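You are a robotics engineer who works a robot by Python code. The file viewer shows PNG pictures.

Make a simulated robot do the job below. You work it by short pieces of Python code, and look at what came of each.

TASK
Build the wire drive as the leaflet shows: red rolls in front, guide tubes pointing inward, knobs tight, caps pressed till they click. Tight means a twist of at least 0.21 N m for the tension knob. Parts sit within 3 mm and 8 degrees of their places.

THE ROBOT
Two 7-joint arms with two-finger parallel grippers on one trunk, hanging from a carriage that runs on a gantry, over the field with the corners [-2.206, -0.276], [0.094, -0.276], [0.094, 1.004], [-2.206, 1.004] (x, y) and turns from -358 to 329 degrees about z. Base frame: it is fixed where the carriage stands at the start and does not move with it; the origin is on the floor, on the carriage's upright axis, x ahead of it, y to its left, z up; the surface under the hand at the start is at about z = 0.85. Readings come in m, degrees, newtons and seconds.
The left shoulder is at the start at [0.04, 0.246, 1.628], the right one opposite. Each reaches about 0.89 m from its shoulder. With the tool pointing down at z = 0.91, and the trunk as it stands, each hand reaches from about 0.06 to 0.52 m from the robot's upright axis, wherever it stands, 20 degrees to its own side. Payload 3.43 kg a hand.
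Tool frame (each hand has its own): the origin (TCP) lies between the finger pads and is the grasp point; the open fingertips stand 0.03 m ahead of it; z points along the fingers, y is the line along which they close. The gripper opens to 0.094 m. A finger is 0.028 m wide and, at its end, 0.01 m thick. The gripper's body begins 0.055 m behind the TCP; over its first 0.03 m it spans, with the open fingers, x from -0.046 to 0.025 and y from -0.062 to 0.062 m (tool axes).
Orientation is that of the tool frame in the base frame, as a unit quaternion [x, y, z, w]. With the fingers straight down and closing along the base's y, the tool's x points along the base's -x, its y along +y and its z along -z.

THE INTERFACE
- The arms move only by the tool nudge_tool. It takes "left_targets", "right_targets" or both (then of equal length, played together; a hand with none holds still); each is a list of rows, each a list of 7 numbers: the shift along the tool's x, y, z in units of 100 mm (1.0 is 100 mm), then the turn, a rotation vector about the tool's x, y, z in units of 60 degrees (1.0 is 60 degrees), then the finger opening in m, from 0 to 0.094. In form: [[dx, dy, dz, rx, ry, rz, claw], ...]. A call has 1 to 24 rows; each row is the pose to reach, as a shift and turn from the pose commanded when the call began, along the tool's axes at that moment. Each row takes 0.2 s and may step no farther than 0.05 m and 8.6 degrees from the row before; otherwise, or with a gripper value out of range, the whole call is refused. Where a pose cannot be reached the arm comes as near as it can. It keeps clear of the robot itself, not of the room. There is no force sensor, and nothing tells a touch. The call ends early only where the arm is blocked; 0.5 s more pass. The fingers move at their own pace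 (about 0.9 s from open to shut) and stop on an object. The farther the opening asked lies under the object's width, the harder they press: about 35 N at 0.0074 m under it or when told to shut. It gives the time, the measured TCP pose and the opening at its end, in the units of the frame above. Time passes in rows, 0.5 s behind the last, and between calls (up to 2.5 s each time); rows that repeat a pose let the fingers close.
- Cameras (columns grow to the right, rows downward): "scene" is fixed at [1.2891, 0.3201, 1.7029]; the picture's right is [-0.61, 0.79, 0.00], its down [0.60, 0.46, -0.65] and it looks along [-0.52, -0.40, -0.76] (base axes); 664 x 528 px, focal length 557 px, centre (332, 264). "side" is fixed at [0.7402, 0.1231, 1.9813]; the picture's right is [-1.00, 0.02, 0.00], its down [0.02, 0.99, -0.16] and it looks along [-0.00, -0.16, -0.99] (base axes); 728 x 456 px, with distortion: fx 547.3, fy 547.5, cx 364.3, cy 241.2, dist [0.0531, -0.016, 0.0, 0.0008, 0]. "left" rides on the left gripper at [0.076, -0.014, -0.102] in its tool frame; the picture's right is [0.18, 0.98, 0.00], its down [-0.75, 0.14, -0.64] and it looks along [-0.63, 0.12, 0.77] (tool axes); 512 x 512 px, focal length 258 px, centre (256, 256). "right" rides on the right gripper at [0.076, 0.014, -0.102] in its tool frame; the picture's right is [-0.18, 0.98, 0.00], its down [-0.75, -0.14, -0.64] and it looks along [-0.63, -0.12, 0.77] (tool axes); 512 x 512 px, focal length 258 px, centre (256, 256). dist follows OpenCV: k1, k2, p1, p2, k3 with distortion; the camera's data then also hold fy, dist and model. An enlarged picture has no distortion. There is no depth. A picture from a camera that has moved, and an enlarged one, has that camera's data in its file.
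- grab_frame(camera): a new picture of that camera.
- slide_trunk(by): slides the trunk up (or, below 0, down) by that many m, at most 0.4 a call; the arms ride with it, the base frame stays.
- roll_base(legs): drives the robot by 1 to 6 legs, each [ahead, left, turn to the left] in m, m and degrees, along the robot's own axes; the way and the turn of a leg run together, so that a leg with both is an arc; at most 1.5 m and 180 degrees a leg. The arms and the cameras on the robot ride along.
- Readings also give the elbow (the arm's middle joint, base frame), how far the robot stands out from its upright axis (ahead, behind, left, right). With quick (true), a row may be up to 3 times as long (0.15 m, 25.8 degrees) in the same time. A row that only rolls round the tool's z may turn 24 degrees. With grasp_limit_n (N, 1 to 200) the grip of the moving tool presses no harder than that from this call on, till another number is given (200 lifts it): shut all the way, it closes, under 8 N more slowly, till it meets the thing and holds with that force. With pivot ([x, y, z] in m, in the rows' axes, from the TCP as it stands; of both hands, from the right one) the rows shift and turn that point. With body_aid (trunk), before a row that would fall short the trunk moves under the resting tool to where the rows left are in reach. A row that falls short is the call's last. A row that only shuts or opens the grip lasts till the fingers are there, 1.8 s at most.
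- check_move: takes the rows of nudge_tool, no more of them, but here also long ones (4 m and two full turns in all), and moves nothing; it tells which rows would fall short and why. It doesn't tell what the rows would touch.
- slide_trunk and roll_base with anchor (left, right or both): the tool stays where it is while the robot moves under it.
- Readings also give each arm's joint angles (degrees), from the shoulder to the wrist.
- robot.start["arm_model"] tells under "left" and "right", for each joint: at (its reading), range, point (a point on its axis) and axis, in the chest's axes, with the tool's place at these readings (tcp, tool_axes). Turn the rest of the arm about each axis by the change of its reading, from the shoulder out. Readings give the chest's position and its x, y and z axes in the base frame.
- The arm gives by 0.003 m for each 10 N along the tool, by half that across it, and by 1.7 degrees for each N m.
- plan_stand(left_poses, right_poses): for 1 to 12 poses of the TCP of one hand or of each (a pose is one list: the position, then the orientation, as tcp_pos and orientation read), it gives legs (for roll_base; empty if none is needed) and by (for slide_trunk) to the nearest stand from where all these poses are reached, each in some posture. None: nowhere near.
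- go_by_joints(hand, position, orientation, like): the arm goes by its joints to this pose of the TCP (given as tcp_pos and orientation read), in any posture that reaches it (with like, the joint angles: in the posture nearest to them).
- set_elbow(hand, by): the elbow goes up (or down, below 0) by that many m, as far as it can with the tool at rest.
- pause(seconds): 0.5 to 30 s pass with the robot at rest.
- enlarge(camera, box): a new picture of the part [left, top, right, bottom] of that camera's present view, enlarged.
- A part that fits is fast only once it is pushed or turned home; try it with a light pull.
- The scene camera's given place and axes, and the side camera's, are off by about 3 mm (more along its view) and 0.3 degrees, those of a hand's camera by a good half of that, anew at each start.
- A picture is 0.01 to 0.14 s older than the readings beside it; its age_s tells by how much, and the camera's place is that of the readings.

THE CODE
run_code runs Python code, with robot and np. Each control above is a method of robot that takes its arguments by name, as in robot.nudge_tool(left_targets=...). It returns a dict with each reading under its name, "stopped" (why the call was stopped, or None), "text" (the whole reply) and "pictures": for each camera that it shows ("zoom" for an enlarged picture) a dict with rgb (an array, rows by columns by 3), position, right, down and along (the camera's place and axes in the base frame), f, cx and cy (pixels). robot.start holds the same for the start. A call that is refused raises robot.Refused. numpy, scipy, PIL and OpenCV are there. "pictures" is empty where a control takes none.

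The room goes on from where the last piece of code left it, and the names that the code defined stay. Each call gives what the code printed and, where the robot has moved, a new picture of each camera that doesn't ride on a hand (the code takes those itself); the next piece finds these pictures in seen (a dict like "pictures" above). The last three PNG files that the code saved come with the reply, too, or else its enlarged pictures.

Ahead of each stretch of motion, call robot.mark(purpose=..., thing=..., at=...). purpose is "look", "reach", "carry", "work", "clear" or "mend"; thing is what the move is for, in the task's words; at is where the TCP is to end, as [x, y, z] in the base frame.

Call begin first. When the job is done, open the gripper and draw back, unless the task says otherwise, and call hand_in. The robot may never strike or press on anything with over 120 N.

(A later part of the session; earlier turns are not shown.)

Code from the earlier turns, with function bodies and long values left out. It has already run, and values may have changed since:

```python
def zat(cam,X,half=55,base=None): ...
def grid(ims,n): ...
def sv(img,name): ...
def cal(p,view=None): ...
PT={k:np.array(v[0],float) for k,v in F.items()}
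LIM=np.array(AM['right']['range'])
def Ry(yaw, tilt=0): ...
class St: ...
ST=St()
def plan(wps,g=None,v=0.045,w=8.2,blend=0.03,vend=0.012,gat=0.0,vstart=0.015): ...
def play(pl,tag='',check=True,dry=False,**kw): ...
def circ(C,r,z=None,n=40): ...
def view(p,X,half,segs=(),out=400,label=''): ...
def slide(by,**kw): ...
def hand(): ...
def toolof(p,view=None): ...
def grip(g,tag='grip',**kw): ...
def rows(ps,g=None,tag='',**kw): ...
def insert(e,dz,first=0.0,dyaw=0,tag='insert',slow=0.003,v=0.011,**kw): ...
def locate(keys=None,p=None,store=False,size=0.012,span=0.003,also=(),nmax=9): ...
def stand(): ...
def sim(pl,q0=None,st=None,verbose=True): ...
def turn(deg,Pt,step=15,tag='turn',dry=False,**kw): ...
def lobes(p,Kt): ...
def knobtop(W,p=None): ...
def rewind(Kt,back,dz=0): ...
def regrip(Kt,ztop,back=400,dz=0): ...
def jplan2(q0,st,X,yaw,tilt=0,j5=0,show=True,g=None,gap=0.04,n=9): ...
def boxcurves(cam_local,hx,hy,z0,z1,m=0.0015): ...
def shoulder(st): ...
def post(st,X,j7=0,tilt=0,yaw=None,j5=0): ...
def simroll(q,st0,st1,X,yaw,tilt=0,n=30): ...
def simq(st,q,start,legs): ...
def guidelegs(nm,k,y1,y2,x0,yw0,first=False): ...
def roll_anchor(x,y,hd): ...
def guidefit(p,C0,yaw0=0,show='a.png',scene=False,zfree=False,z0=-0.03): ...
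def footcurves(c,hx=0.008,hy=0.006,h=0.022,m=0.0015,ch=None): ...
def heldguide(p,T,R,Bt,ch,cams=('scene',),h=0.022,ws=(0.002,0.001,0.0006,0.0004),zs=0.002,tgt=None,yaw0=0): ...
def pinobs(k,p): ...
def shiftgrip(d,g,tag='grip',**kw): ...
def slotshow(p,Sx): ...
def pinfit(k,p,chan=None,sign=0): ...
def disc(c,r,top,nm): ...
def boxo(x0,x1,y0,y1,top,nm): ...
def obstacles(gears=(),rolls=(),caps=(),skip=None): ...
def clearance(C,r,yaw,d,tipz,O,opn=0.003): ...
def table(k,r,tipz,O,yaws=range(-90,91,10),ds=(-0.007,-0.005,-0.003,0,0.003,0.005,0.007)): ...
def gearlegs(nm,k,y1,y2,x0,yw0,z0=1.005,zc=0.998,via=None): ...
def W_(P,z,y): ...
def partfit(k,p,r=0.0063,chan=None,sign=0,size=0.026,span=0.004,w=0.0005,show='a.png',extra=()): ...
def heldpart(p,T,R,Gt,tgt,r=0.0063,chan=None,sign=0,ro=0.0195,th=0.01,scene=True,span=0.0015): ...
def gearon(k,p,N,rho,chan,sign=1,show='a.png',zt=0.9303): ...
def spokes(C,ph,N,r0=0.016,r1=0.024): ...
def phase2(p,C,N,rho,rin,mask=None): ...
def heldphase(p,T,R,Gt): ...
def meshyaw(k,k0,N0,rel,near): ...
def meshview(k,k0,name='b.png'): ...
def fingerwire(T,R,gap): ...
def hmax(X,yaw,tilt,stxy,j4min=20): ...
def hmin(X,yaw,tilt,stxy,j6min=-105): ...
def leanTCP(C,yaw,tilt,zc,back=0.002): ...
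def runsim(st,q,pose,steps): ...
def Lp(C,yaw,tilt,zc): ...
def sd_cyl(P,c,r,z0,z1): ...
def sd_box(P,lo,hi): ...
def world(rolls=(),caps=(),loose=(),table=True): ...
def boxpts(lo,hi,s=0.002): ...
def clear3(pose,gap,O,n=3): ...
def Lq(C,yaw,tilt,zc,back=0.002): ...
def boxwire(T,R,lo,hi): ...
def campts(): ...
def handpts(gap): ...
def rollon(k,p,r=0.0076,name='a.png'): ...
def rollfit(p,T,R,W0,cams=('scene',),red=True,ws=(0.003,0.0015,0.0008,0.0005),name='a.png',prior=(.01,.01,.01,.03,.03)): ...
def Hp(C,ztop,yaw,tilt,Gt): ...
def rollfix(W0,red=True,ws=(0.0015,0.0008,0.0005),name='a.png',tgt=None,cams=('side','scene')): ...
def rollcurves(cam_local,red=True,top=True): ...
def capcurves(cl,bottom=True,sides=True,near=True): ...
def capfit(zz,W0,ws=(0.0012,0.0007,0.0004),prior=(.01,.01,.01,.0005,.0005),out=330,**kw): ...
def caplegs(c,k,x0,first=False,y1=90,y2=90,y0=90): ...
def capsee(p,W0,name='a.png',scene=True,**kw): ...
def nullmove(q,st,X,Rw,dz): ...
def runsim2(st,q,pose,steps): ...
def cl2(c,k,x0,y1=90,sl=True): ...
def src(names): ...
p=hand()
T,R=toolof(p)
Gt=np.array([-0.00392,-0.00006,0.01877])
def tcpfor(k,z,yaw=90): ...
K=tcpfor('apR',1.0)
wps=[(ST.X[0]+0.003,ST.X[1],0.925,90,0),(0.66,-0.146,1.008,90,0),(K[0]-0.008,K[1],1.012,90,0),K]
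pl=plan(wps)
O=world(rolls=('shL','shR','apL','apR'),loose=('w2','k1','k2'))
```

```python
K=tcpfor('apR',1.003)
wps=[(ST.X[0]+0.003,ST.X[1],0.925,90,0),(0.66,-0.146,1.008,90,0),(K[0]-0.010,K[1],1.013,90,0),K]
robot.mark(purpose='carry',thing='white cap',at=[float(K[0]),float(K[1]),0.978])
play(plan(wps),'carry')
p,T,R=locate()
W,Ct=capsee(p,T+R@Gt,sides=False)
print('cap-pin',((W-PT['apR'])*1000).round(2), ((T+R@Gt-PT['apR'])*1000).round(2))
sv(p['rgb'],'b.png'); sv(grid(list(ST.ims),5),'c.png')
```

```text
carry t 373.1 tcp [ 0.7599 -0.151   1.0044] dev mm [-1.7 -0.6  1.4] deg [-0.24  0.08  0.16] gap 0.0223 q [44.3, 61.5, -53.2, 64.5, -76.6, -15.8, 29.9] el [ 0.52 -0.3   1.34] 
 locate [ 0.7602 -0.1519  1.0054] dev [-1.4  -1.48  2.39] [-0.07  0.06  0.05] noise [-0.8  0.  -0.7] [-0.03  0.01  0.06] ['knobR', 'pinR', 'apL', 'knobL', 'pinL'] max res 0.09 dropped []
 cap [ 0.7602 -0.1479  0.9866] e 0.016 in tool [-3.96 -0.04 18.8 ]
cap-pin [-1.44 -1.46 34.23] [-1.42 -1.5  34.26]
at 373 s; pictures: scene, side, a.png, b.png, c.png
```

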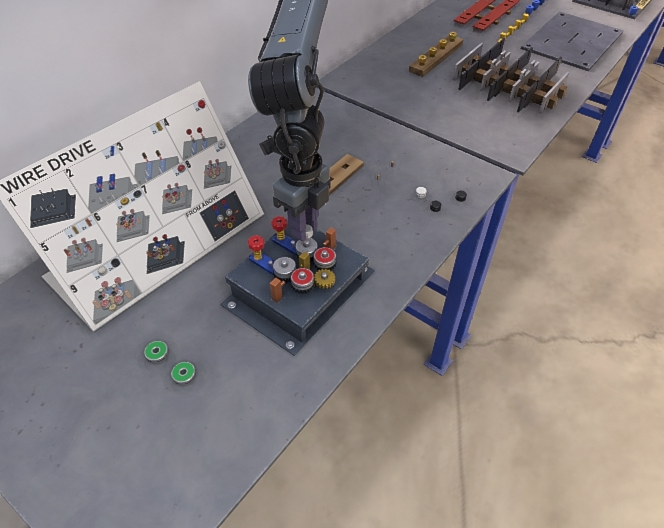

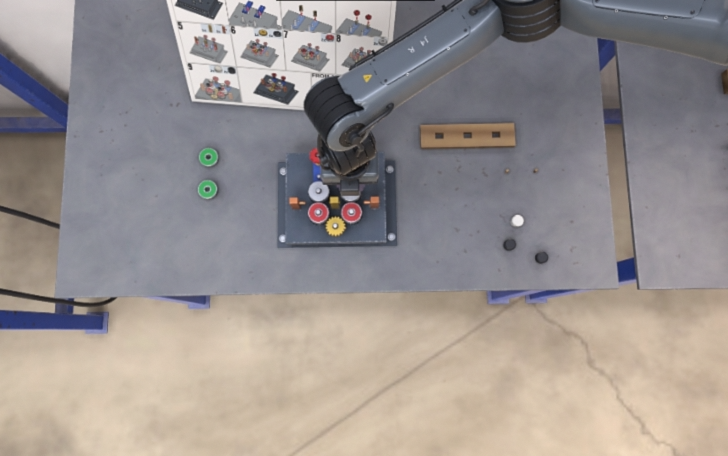

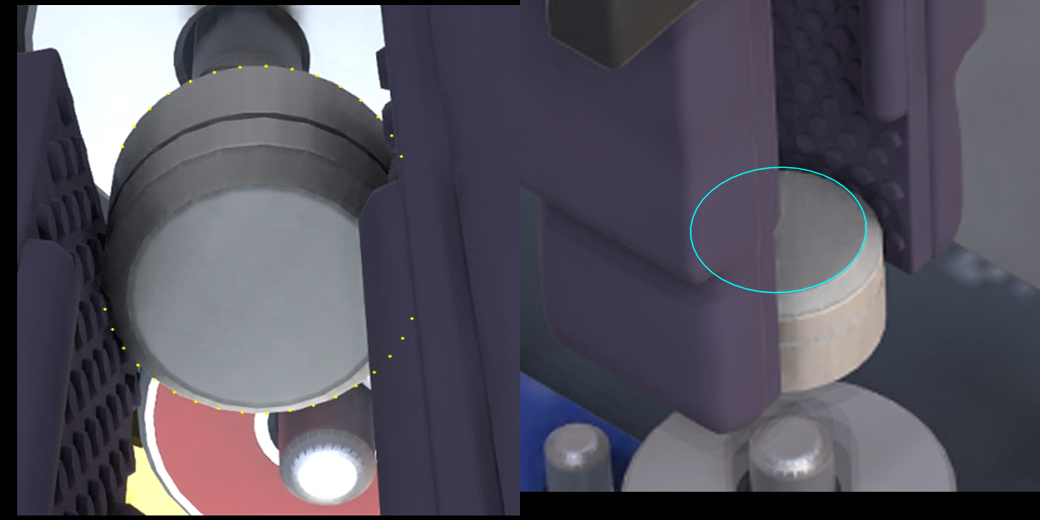

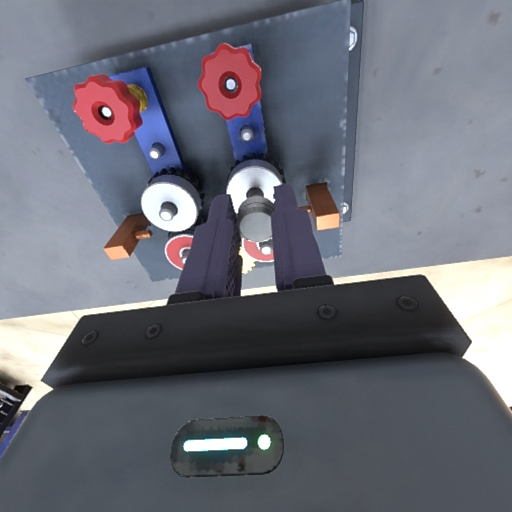

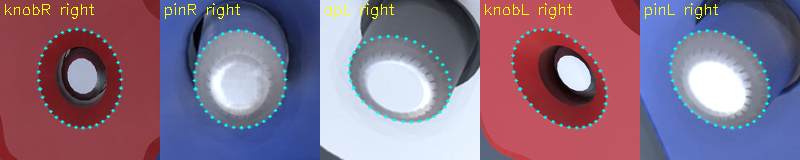

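```python
zs=cal(zat('scene',PT['apR'],half=14))
im0=view(zs,PT['apR'],0.02,[circ(PT['apR'],0.005),circ(PT['apR']+[0,0,0.002],0.0032)],520)
insert((0.0010,0.0010),0.0140,first=0.004,tag='down')
p,T,R=locate()
W,Ct=capsee(p,T+R@Gt,sides=False)
print('cap-pin',((W-PT['apR'])*1000).round(2), ((T+R@Gt-PT['apR'])*1000).round(2))
zs=cal(zat('scene',PT['apR']+[0,0,0.005],half=14))
sv(np.hstack([im0,view(zs,PT['apR']+[0,0,0.005],0.02,[circ(PT['apR'],0.005),circ(W-[0,0,0.015],0.012)],520)]),'b.png')
```

```text
down t 374.2 tcp [ 0.7627 -0.1492  0.9895] dev mm [0.1 0.2 0.5] deg [-0.24  0.08  0.  ] gap 0.0223 q [44.0, 59.9, -53.8, 61.7, -74.9, -16.0, 28.3] el [ 0.53 -0.29  1.34] 
 locate [ 0.7621 -0.15    0.9909] dev [-0.45 -0.64  1.92] [-0.09  0.03  0.03] noise [ 0.2 -0.4  0.9] [-0.    0.    0.06] ['knobR', 'pinR', 'apL', 'knobL', 'pinL'] max res 0.06 dropped []
 cap [ 0.7621 -0.1461  0.9722] e 0.018 in tool [-3.92 -0.04 18.75]
cap-pin [ 0.52  0.33 19.8 ] [ 0.54  0.33 19.78]
at 374 s; pictures: scene, side, a.png, b.png
```

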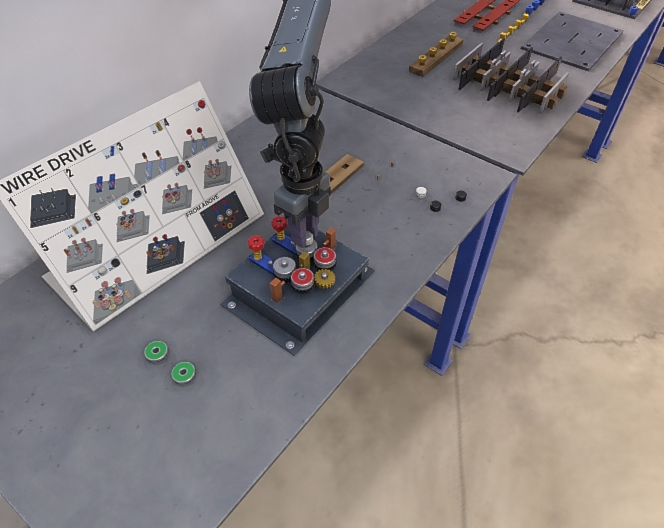

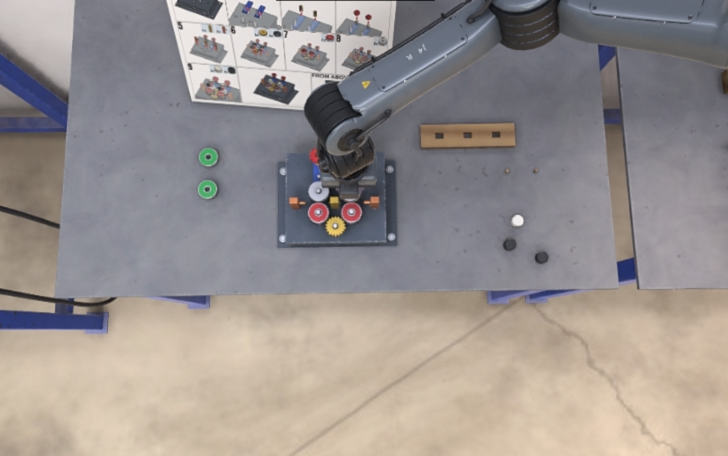

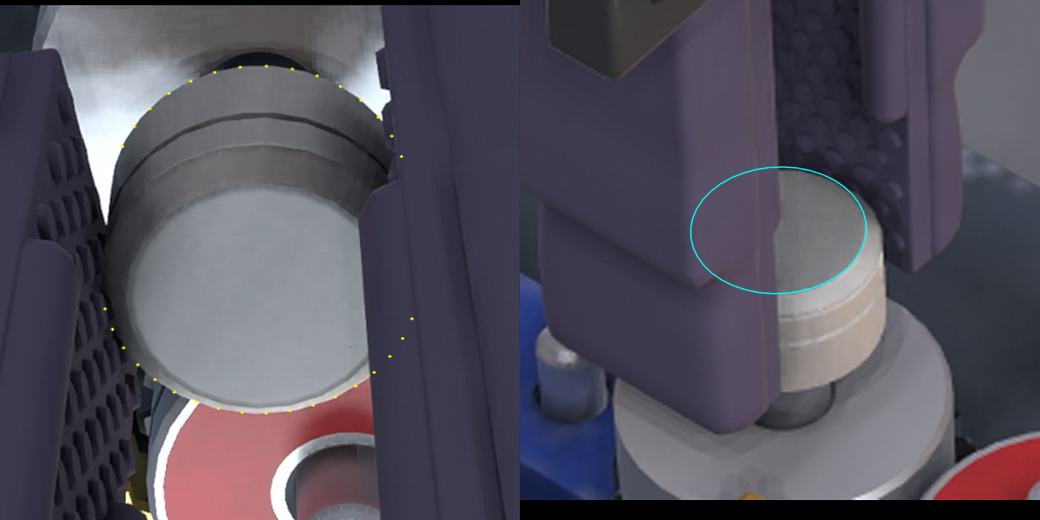

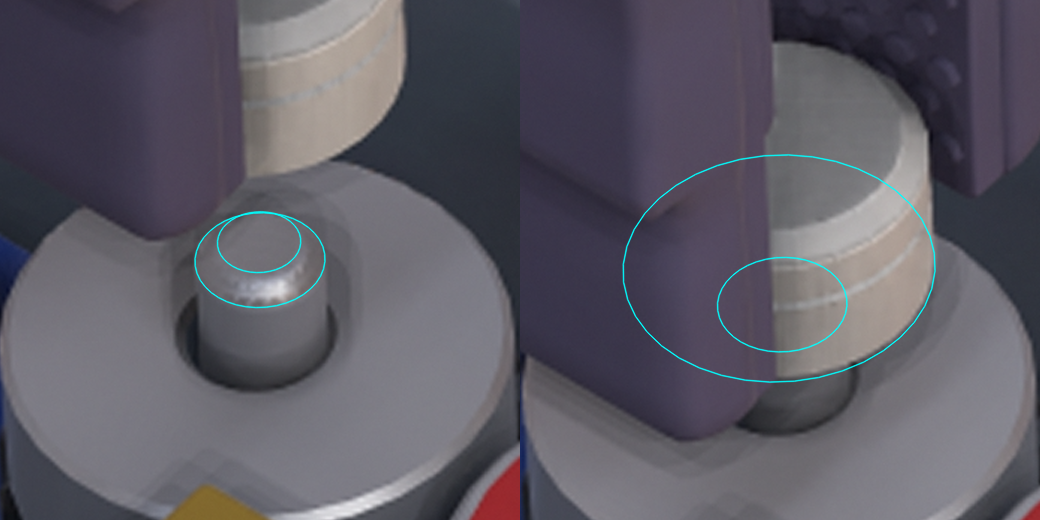

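```python
robot.mark(purpose='work',thing='white cap',at=[float(ST.X[0]),float(ST.X[1]),0.977])
insert((-0.0005,-0.0003),0.0150,first=0.0015,tag='press',slow=0.002,v=0.004)
def capstate(k,name='a.png'):
    p,T,R=locate()
    W,Ct=capsee(p,T+R@Gt,sides=False,name=name)
    print('cap-pin',((W-PT[k])*1000).round(2),'top z',W[2].round(4),'slip',((Ct-Gt)*1000).round(2))
    return p,W,Ct
p,W,Ct=capstate('apR')
```

```text
press t 375.6 tcp [ 0.7619 -0.1498  0.9779] dev mm [-0.2 -0.1  3.9] deg [0.   0.16 0.08] gap 0.0223 q [43.5, 58.8, -54.3, 59.8, -73.5, -15.8, 26.9] el [ 0.53 -0.28  1.33] 
 locate [ 0.7617 -0.1503  0.979 ] dev [-0.38 -0.65  4.96] [-0.06  0.24  0.06] noise [-1.1 -0.   0.1] [ 0.02 -0.01  0.12] ['pinR', 'knobR', 'apL', 'pinL', 'knobL'] max res 0.07 dropped []
 cap [ 0.7616 -0.1464  0.9602] e 0.016 in tool [-3.94  0.   18.76]
cap-pin [-0.03  0.05  7.83] top z 0.9602 slip [-0.02  0.06 -0.01]
at 376 s; pictures: scene, side, a.png
```

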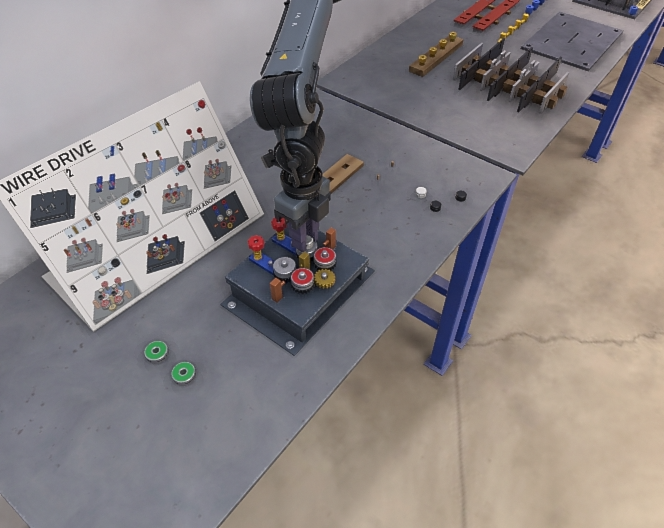

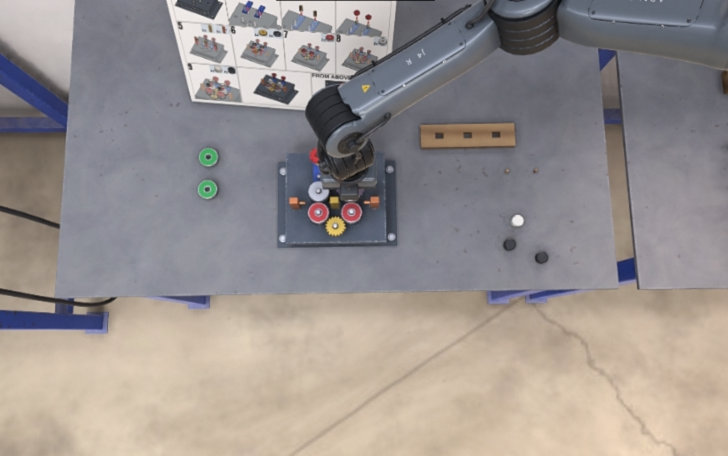

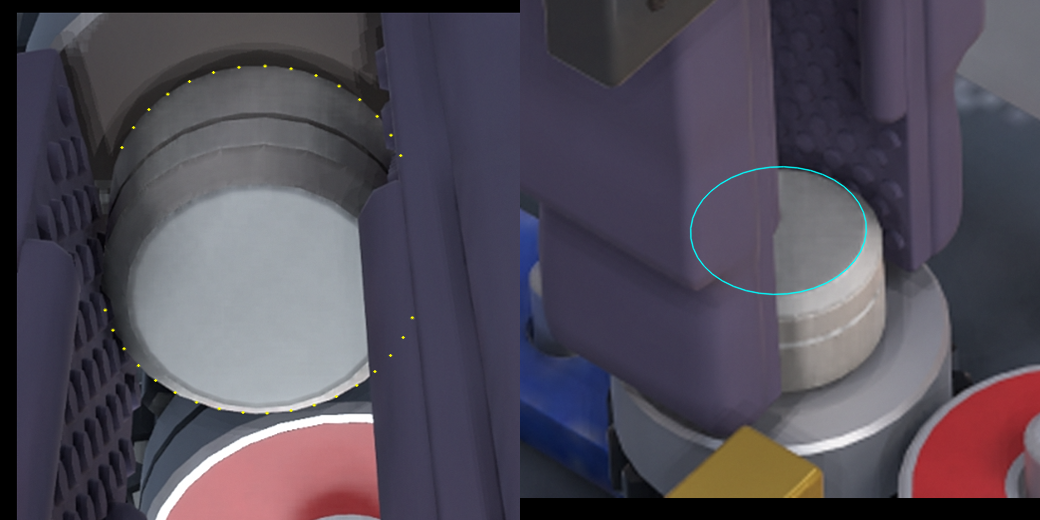

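```python
rows([(0,0,-0.002),(0,0,-0.004),(0,0,-0.006)],tag='press')
p,W,Ct=capstate('apR')
```

```text
press t 376.5 tcp [ 0.762  -0.1499  0.9778] dev mm [-0.1 -0.2  9.8] deg [0.16 0.49 0.16] gap 0.0223 q [43.6, 58.7, -54.2, 59.3, -73.6, -15.5, 26.6] el [ 0.53 -0.28  1.33] 
 locate [ 0.7618 -0.1504  0.9789] dev [-0.24 -0.72 10.88] [0.13 0.5  0.14] noise [-0.5  0.9  0.4] [ 0.03 -0.01  0.07] ['pinR', 'knobR', 'apL', 'pinL', 'knobL'] max res 0.06 dropped []
 cap [ 0.7616 -0.1464  0.9602] e 0.017 in tool [-3.94  0.06 18.68]
cap-pin [-0.04  0.04  7.84] top z 0.9602 slip [-0.02  0.12 -0.09]
at 377 s; pictures: scene, side, a.png
```

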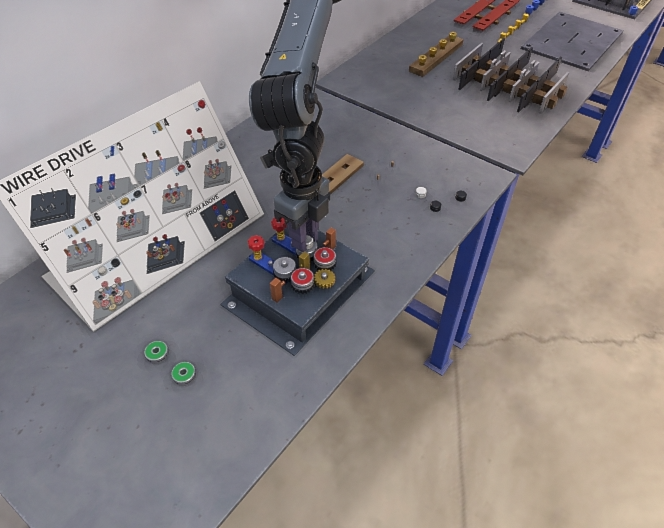

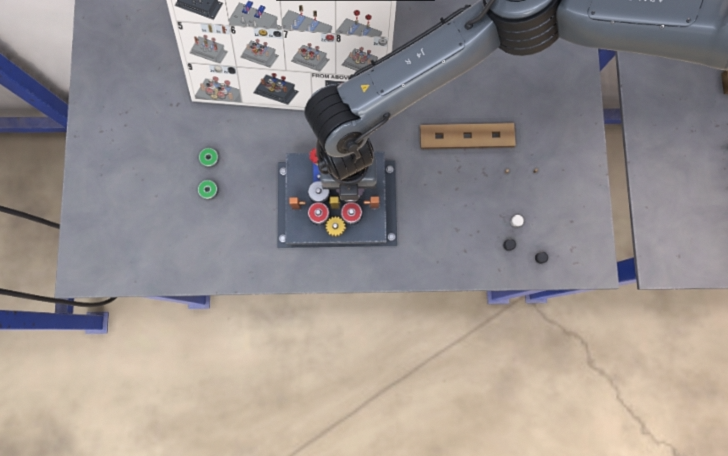

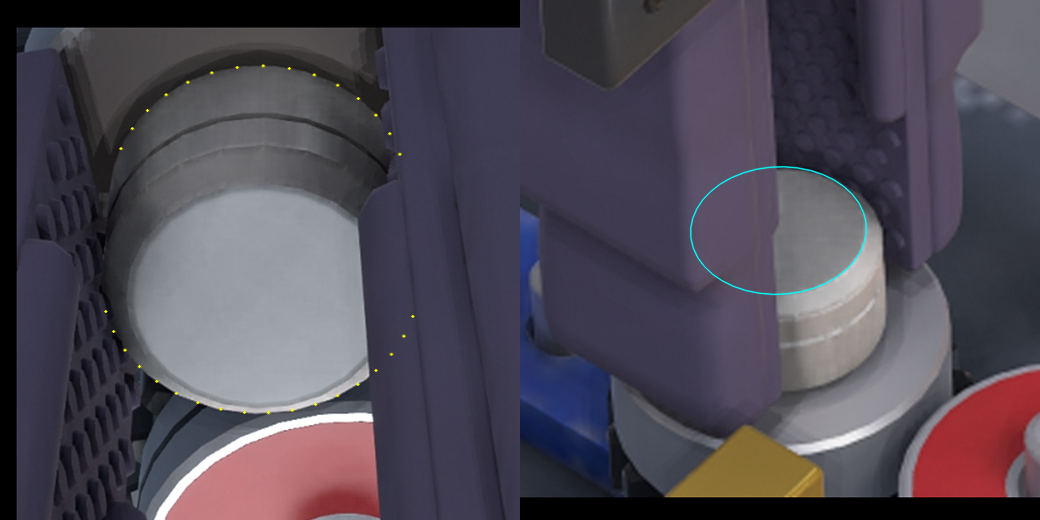

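```python
rows([(0,0,0.005),(0,0,0.009),(0,0,0.0112),(0,0,0.0123)],tag='pull')
p,W,Ct=capstate('apR')
```

```text
pull t 377.7 tcp [ 0.7621 -0.1522  0.9838] dev mm [ 0.  -2.5  3.5] deg [-0.08 -0.08  0.  ] gap 0.0223 q [43.5, 59.4, -54.0, 60.8, -73.9, -16.0, 27.6] el [ 0.53 -0.28  1.33] 
 locate [ 0.7617 -0.1506  0.9834] dev [-0.33 -0.88  3.13] [-0.18  0.03  0.  ] noise [-0.7 -1.   0.4] [ 0.01 -0.    0.04] ['pinR', 'knobR', 'apL', 'pinL', 'knobL'] max res 0.06 dropped []
 cap [ 0.7618 -0.1468  0.9648] e 0.02 in tool [-3.83 -0.05 18.6 ]
cap-pin [ 0.15 -0.33 12.45] top z 0.9648 slip [ 0.09  0.01 -0.17]
at 378 s; pictures: scene, side, a.png
```

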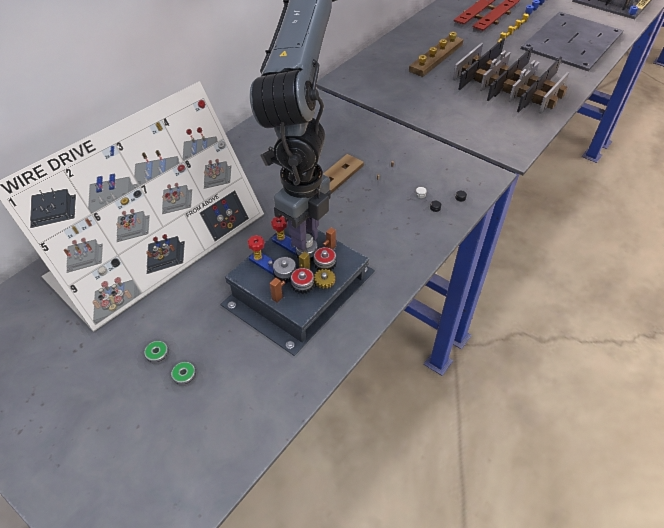

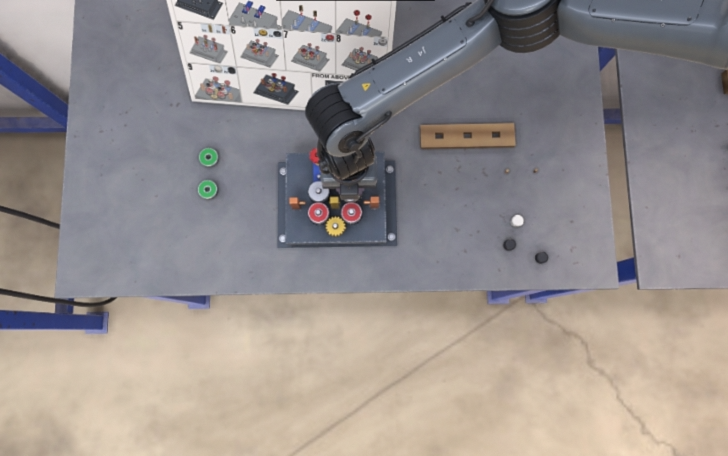

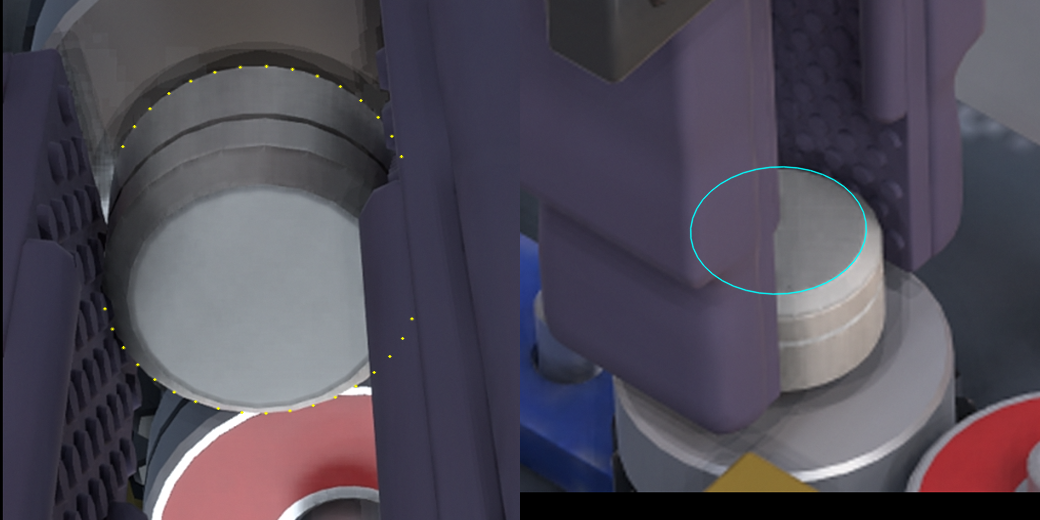

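```python
robot.mark(purpose='mend',thing='white cap',at=[float(ST.X[0]),float(ST.X[1]),0.998])
rows([(0,0.0002,0.004),(0,0.0002,0.010),(0,0.0002,0.015)],tag='lift')
p,W,Ct=capstate('apR')
C=np.r_[PT['apR'][:2],0.9443]
zs=cal(zat('scene',C,half=16))
sv(view(zs,C,0.026,[circ(PT['apR'],0.005),circ(C,0.0191)],700),'b.png')
```

```text
lift t 378.9 tcp [ 0.7627 -0.1509  0.997 ] dev mm [ 0.6 -1.4  1.7] deg [-0.08  0.08  0.  ] gap 0.0223 q [44.2, 60.4, -53.3, 62.6, -75.8, -16.1, 28.8] el [ 0.53 -0.29  1.34] 
 locate [ 0.7623 -0.1505  0.9979] dev [ 0.2  -0.96  2.61] [-0.12  0.05  0.04] noise [-0.8 -0.5 -0.7] [-0.01  0.01  0.03] ['knobR', 'pinR', 'apL', 'knobL', 'pinL'] max res 0.06 dropped []
 cap [ 0.7623 -0.1466  0.9792] e 0.017 in tool [-3.93 -0.06 18.73]
cap-pin [ 0.68 -0.09 26.81] top z 0.9792 slip [-0.01 -0.   -0.04]
at 379 s; pictures: scene, side, a.png, b.png
```

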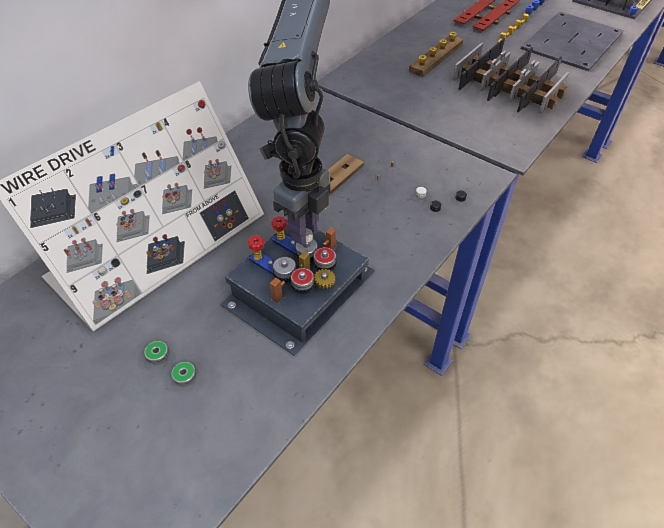

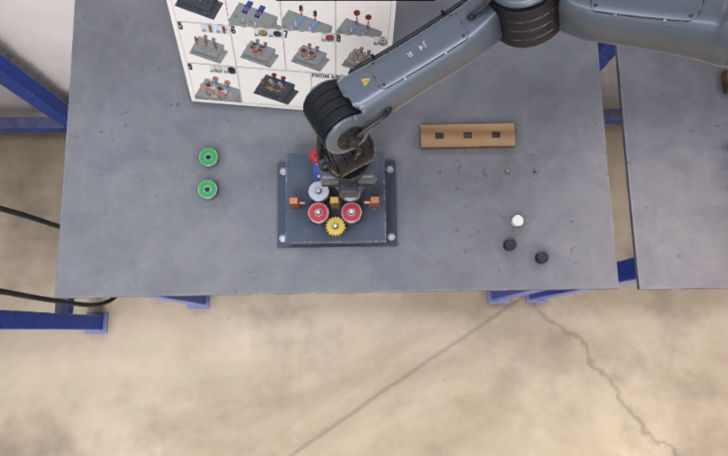

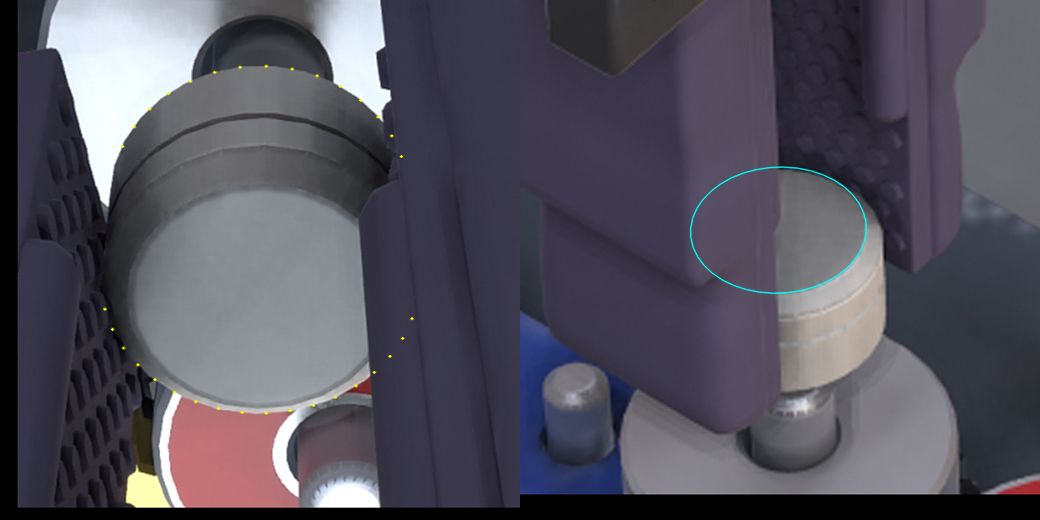

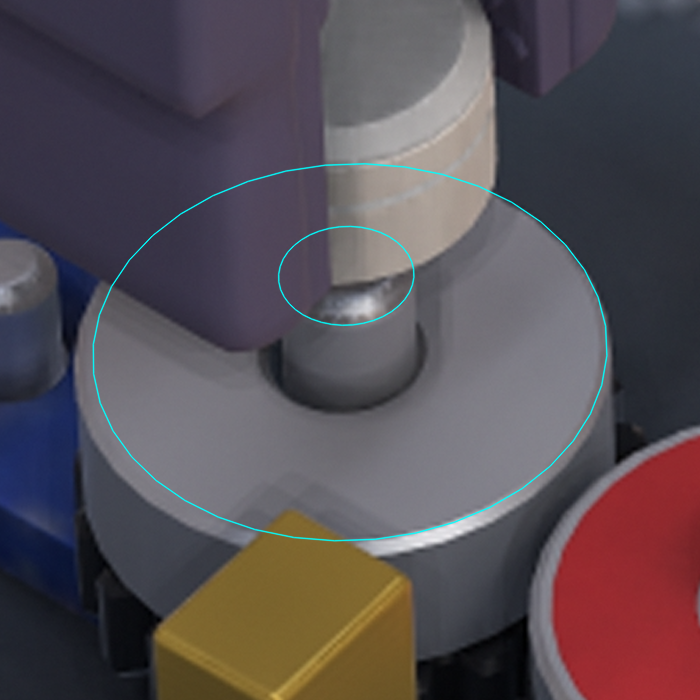

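```python
robot.mark(purpose='work',thing='white cap',at=[float(ST.X[0]),float(ST.X[1]),0.978])
insert((-0.0003,0.0),0.0177,first=0.003,tag='press',slow=0.004,v=0.004)
p,W,Ct=capstate('apR')
```

```text
press t 380.2 tcp [ 0.762  -0.1499  0.9794] dev mm [ 0.2 -0.4  1.8] deg [-0.08 -0.08  0.  ] gap 0.0223 q [43.3, 59.0, -54.0, 60.4, -73.6, -16.1, 27.3] el [ 0.53 -0.29  1.33] 
 locate [ 0.7612 -0.1499  0.9798] dev [-0.54 -0.42  2.25] [-0.19 -0.01  0.02] noise [-1.3 -0.7  0.4] [0.02 0.02 0.03] ['pinR', 'knobR', 'apL', 'pinL', 'knobL'] max res 0.08 dropped []
 cap [ 0.7613 -0.1462  0.9613] e 0.024 in tool [-3.79 -0.06 18.52]
cap-pin [-0.34  0.29  8.96] top z 0.9613 slip [ 0.13 -0.   -0.25]
at 380 s; pictures: scene, side, a.png
```

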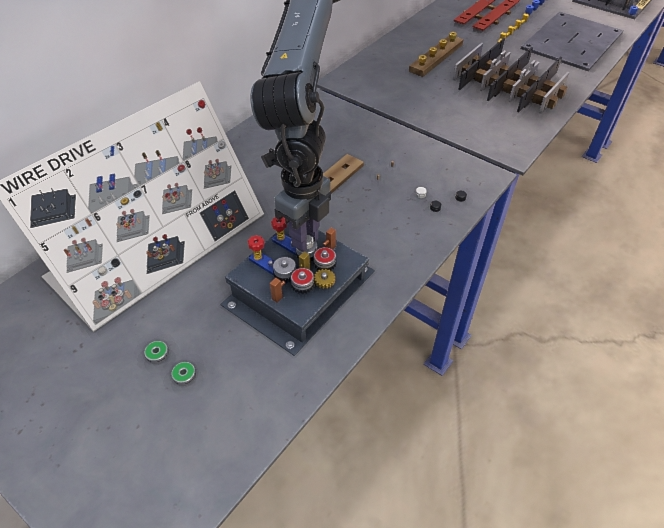

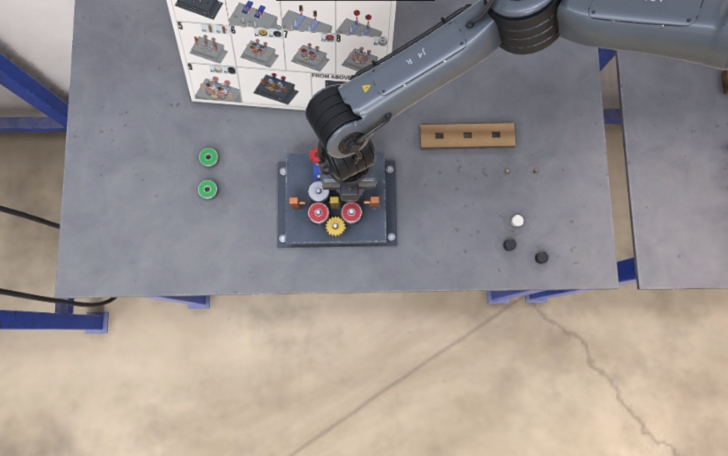

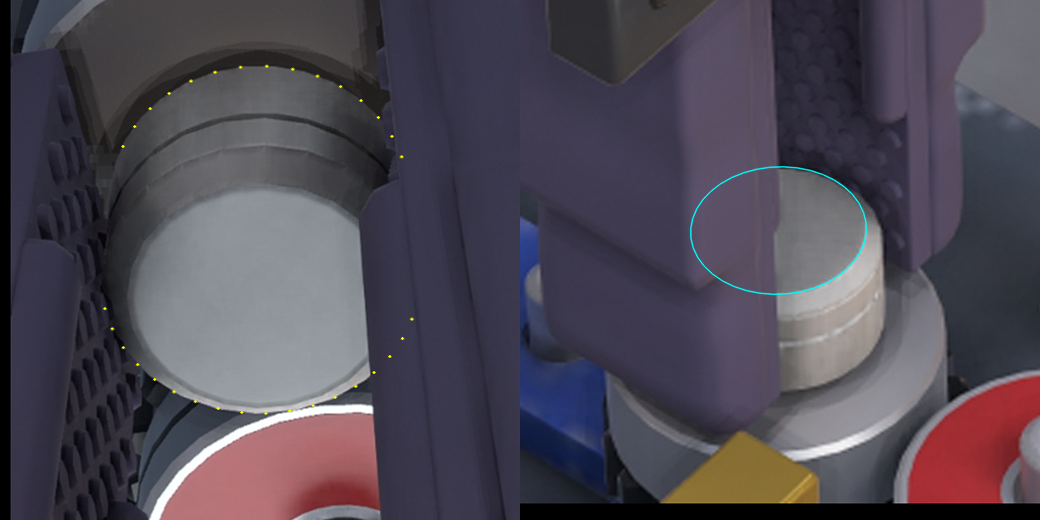

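```python
rows([(0.0002,-0.0002,-0.0015)],tag='press')
p,W,Ct=capstate('apR')
```

```text
press t 380.6 tcp [ 0.7634 -0.1511  0.9786] dev mm [ 1.4 -1.4  2.5] deg [0. 0. 0.] gap 0.0223 q [43.3, 58.9, -54.0, 60.0, -73.5, -15.9, 26.9] el [ 0.53 -0.29  1.33] 
 locate [ 0.762  -0.1505  0.9797] dev [ 0.01 -0.85  3.57] [-0.05  0.11  0.03] noise [-0.7 -0.6 -1.1] [0.   0.01 0.04] ['pinR', 'knobR', 'apL', 'pinL', 'knobL'] max res 0.06 dropped []
 cap [ 0.762  -0.1467  0.961 ] e 0.015 in tool [-3.88 -0.05 18.64]
cap-pin [ 0.36 -0.21  8.67] top z 0.961 slip [ 0.04  0.01 -0.13]
at 381 s; pictures: scene, side, a.png
```

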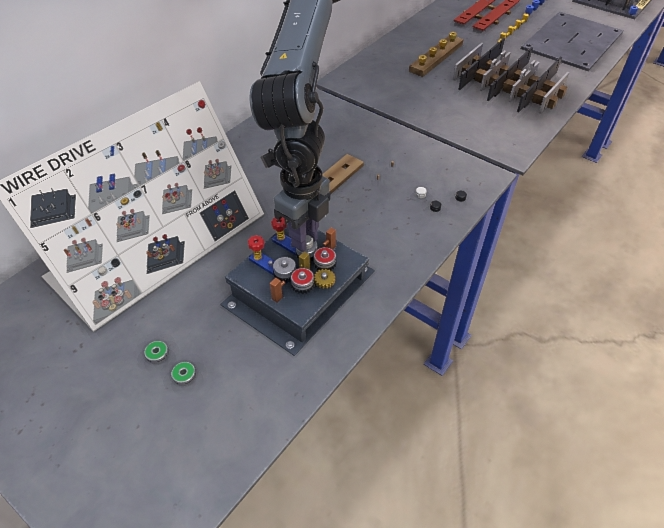

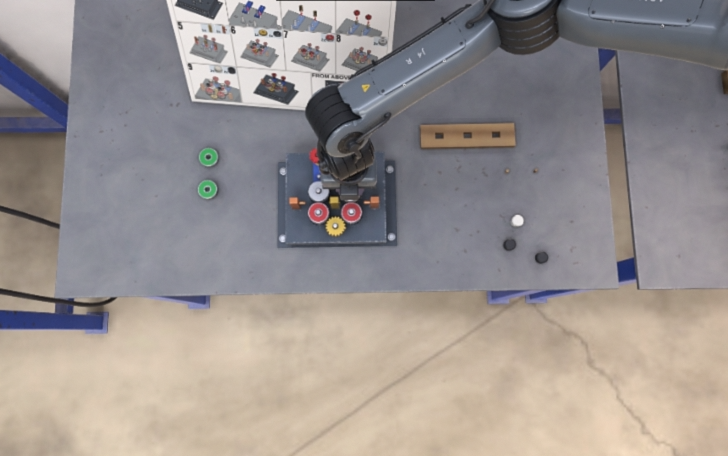

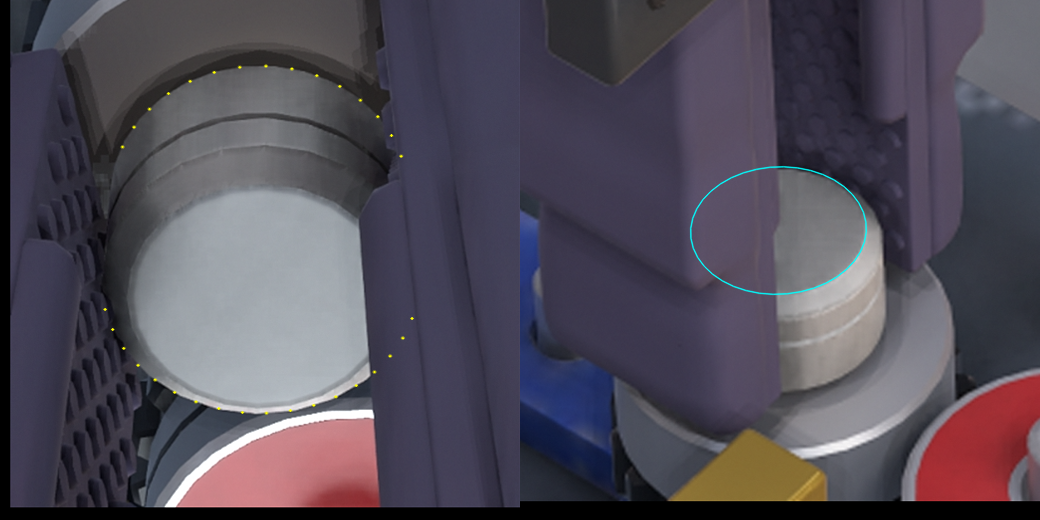

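```python
rows([(0,0.0001,-0.0025),(0,0.0001,-0.005)],tag='press')
p,W,Ct=capstate('apR')
```

```text
press t 381.2 tcp [ 0.7614 -0.1502  0.9782] dev mm [-0.6 -0.6  7.1] deg [0.08 0.41 0.16] gap 0.0223 q [43.4, 58.7, -54.0, 59.5, -73.6, -15.6, 26.6] el [ 0.53 -0.29  1.33] 
 locate [ 0.7617 -0.1504  0.9788] dev [-0.24 -0.82  7.71] [0.15 0.36 0.11] noise [-1.4 -0.9  0.3] [-0.01  0.01  0.06] ['pinR', 'knobR', 'apL', 'pinL', 'knobL'] max res 0.07 dropped []
 cap [ 0.7616 -0.1464  0.9601] e 0.016 in tool [-3.95  0.01 18.67]
cap-pin [-0.03  0.06  7.78] top z 0.9601 slip [-0.03  0.07 -0.1 ]
at 381 s; pictures: scene, side, a.png
```

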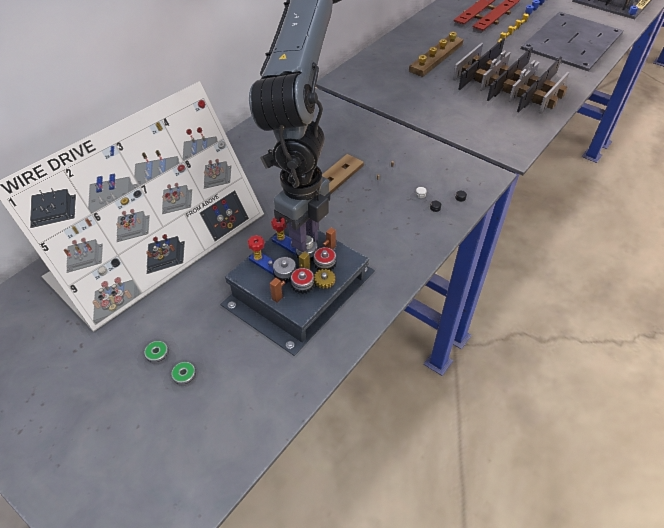

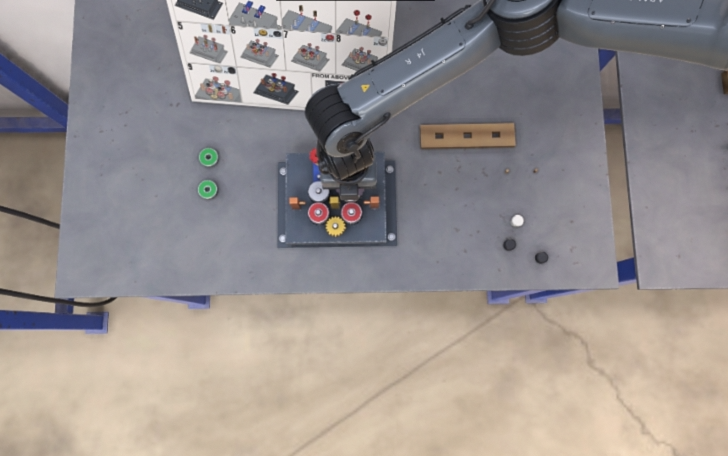

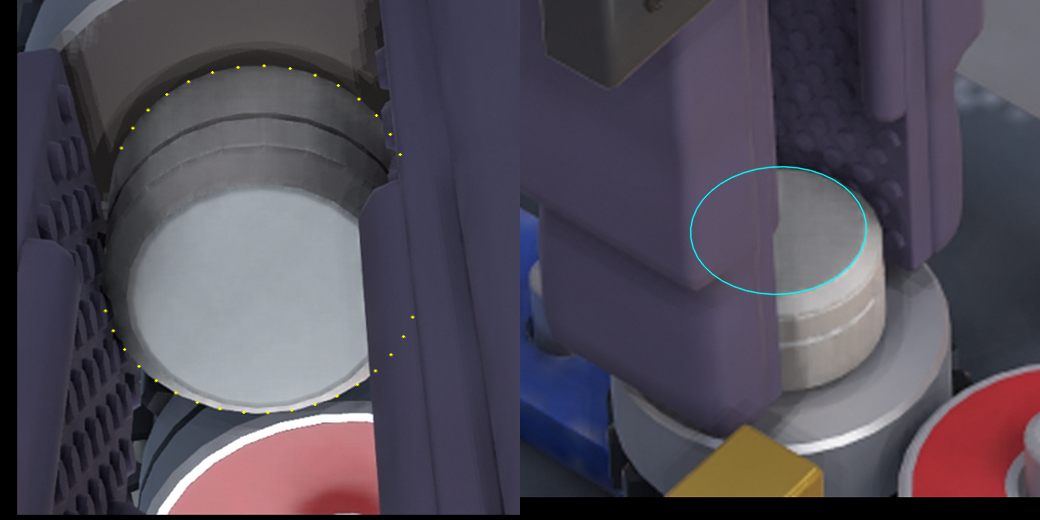

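```python
rows([(0,0,0.0035),(0,0,0.0053),(0,0,0.0061)],tag='pull')
p,W,Ct=capstate('apR')
```

```text
pull t 382.0 tcp [ 0.7612 -0.1502  0.9782] dev mm [-0.8 -0.6  1. ] deg [0.   0.16 0.16] gap 0.0223 q [43.3, 58.9, -54.0, 59.9, -73.5, -15.9, 26.9] el [ 0.53 -0.29  1.33] 
 locate [ 0.7616 -0.1504  0.9789] dev [-0.38 -0.78  1.75] [0.03 0.24 0.08] noise [-1.7  0.9  0.1] [-0.   -0.01 -0.  ] ['pinR', 'knobR', 'apL', 'pinL', 'knobL'] max res 0.05 dropped []
 cap [ 0.7615 -0.1464  0.9603] e 0.017 in tool [-3.91 -0.04 18.65]
cap-pin [-0.09  0.02  7.94] top z 0.9603 slip [ 0.01  0.02 -0.12]
at 382 s; pictures: scene, side, a.png
```

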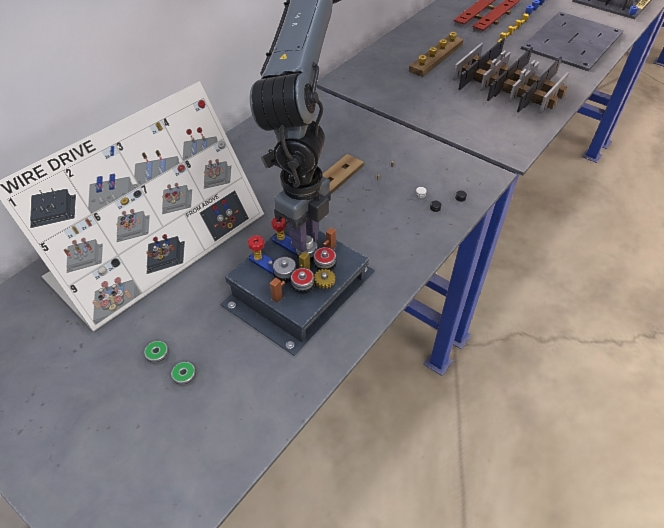

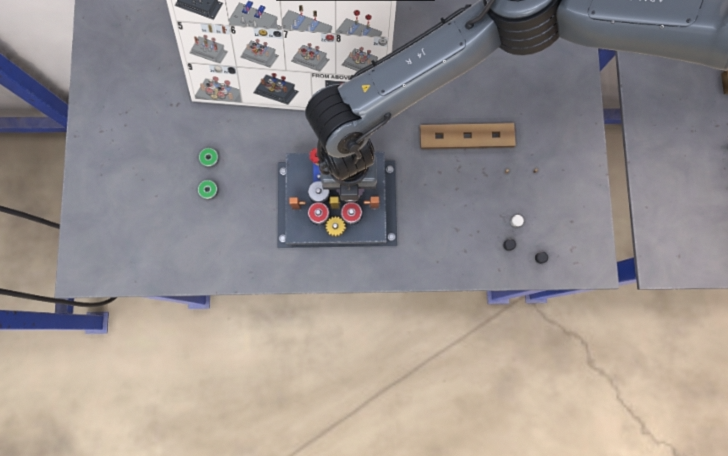

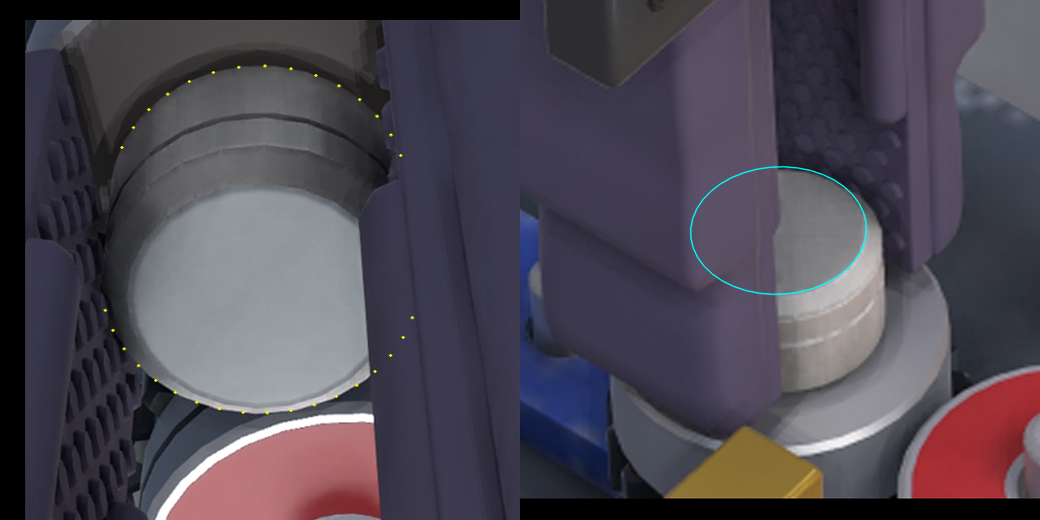

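```python
robot.mark(purpose='clear',thing='white cap',at=[float(ST.X[0]),float(ST.X[1]),1.01])
grip(0.032)
p,T,R=locate()
W,Ct=capsee(p,np.r_[PT['apR'][:2],0.9602])
print('cap-pin',((W-PT['apR'])*1000).round(2),'top z',W[2].round(4))
print(LIM)
st=stand(); print(st,ST.r['right_joint angles'])
```

```text
grip t 382.8 tcp [ 0.7623 -0.1509  0.98  ] dev mm [ 0.3 -1.3  2.8] deg [0.   0.16 0.  ] gap 0.0313 q [43.3, 59.0, -53.9, 60.1, -73.6, -15.9, 27.0] el [ 0.53 -0.29  1.33] 
 locate [ 0.7615 -0.1506  0.9801] dev [-0.43 -1.03  2.86] [0.   0.13 0.03] noise [ 0.1 -0.2  0.4] [0.01 0.02 0.02] ['pinR', 'knobR', 'apL', 'pinL', 'knobL'] max res 0.09 dropped [('apR', np.float64(2.67))]
 cap [ 0.7616 -0.1463  0.96  ] e 0.021 in tool [-4.28 -0.09 20.08]
cap-pin [-0.05  0.13  7.62] top z 0.96
[[ -66.  170.]
 [ -23.  147.]
 [-147.  147.]
 [   2.  144.]
 [ -84.   84.]
 [-115.  115.]
 [-172.  172.]]
(0.0701, 0.0334, 35.9, 1.4611) [43.3, 59.0, -53.9, 60.1, -73.6, -15.9, 27.0]
at 383 s; pictures: scene, side, a.png
```

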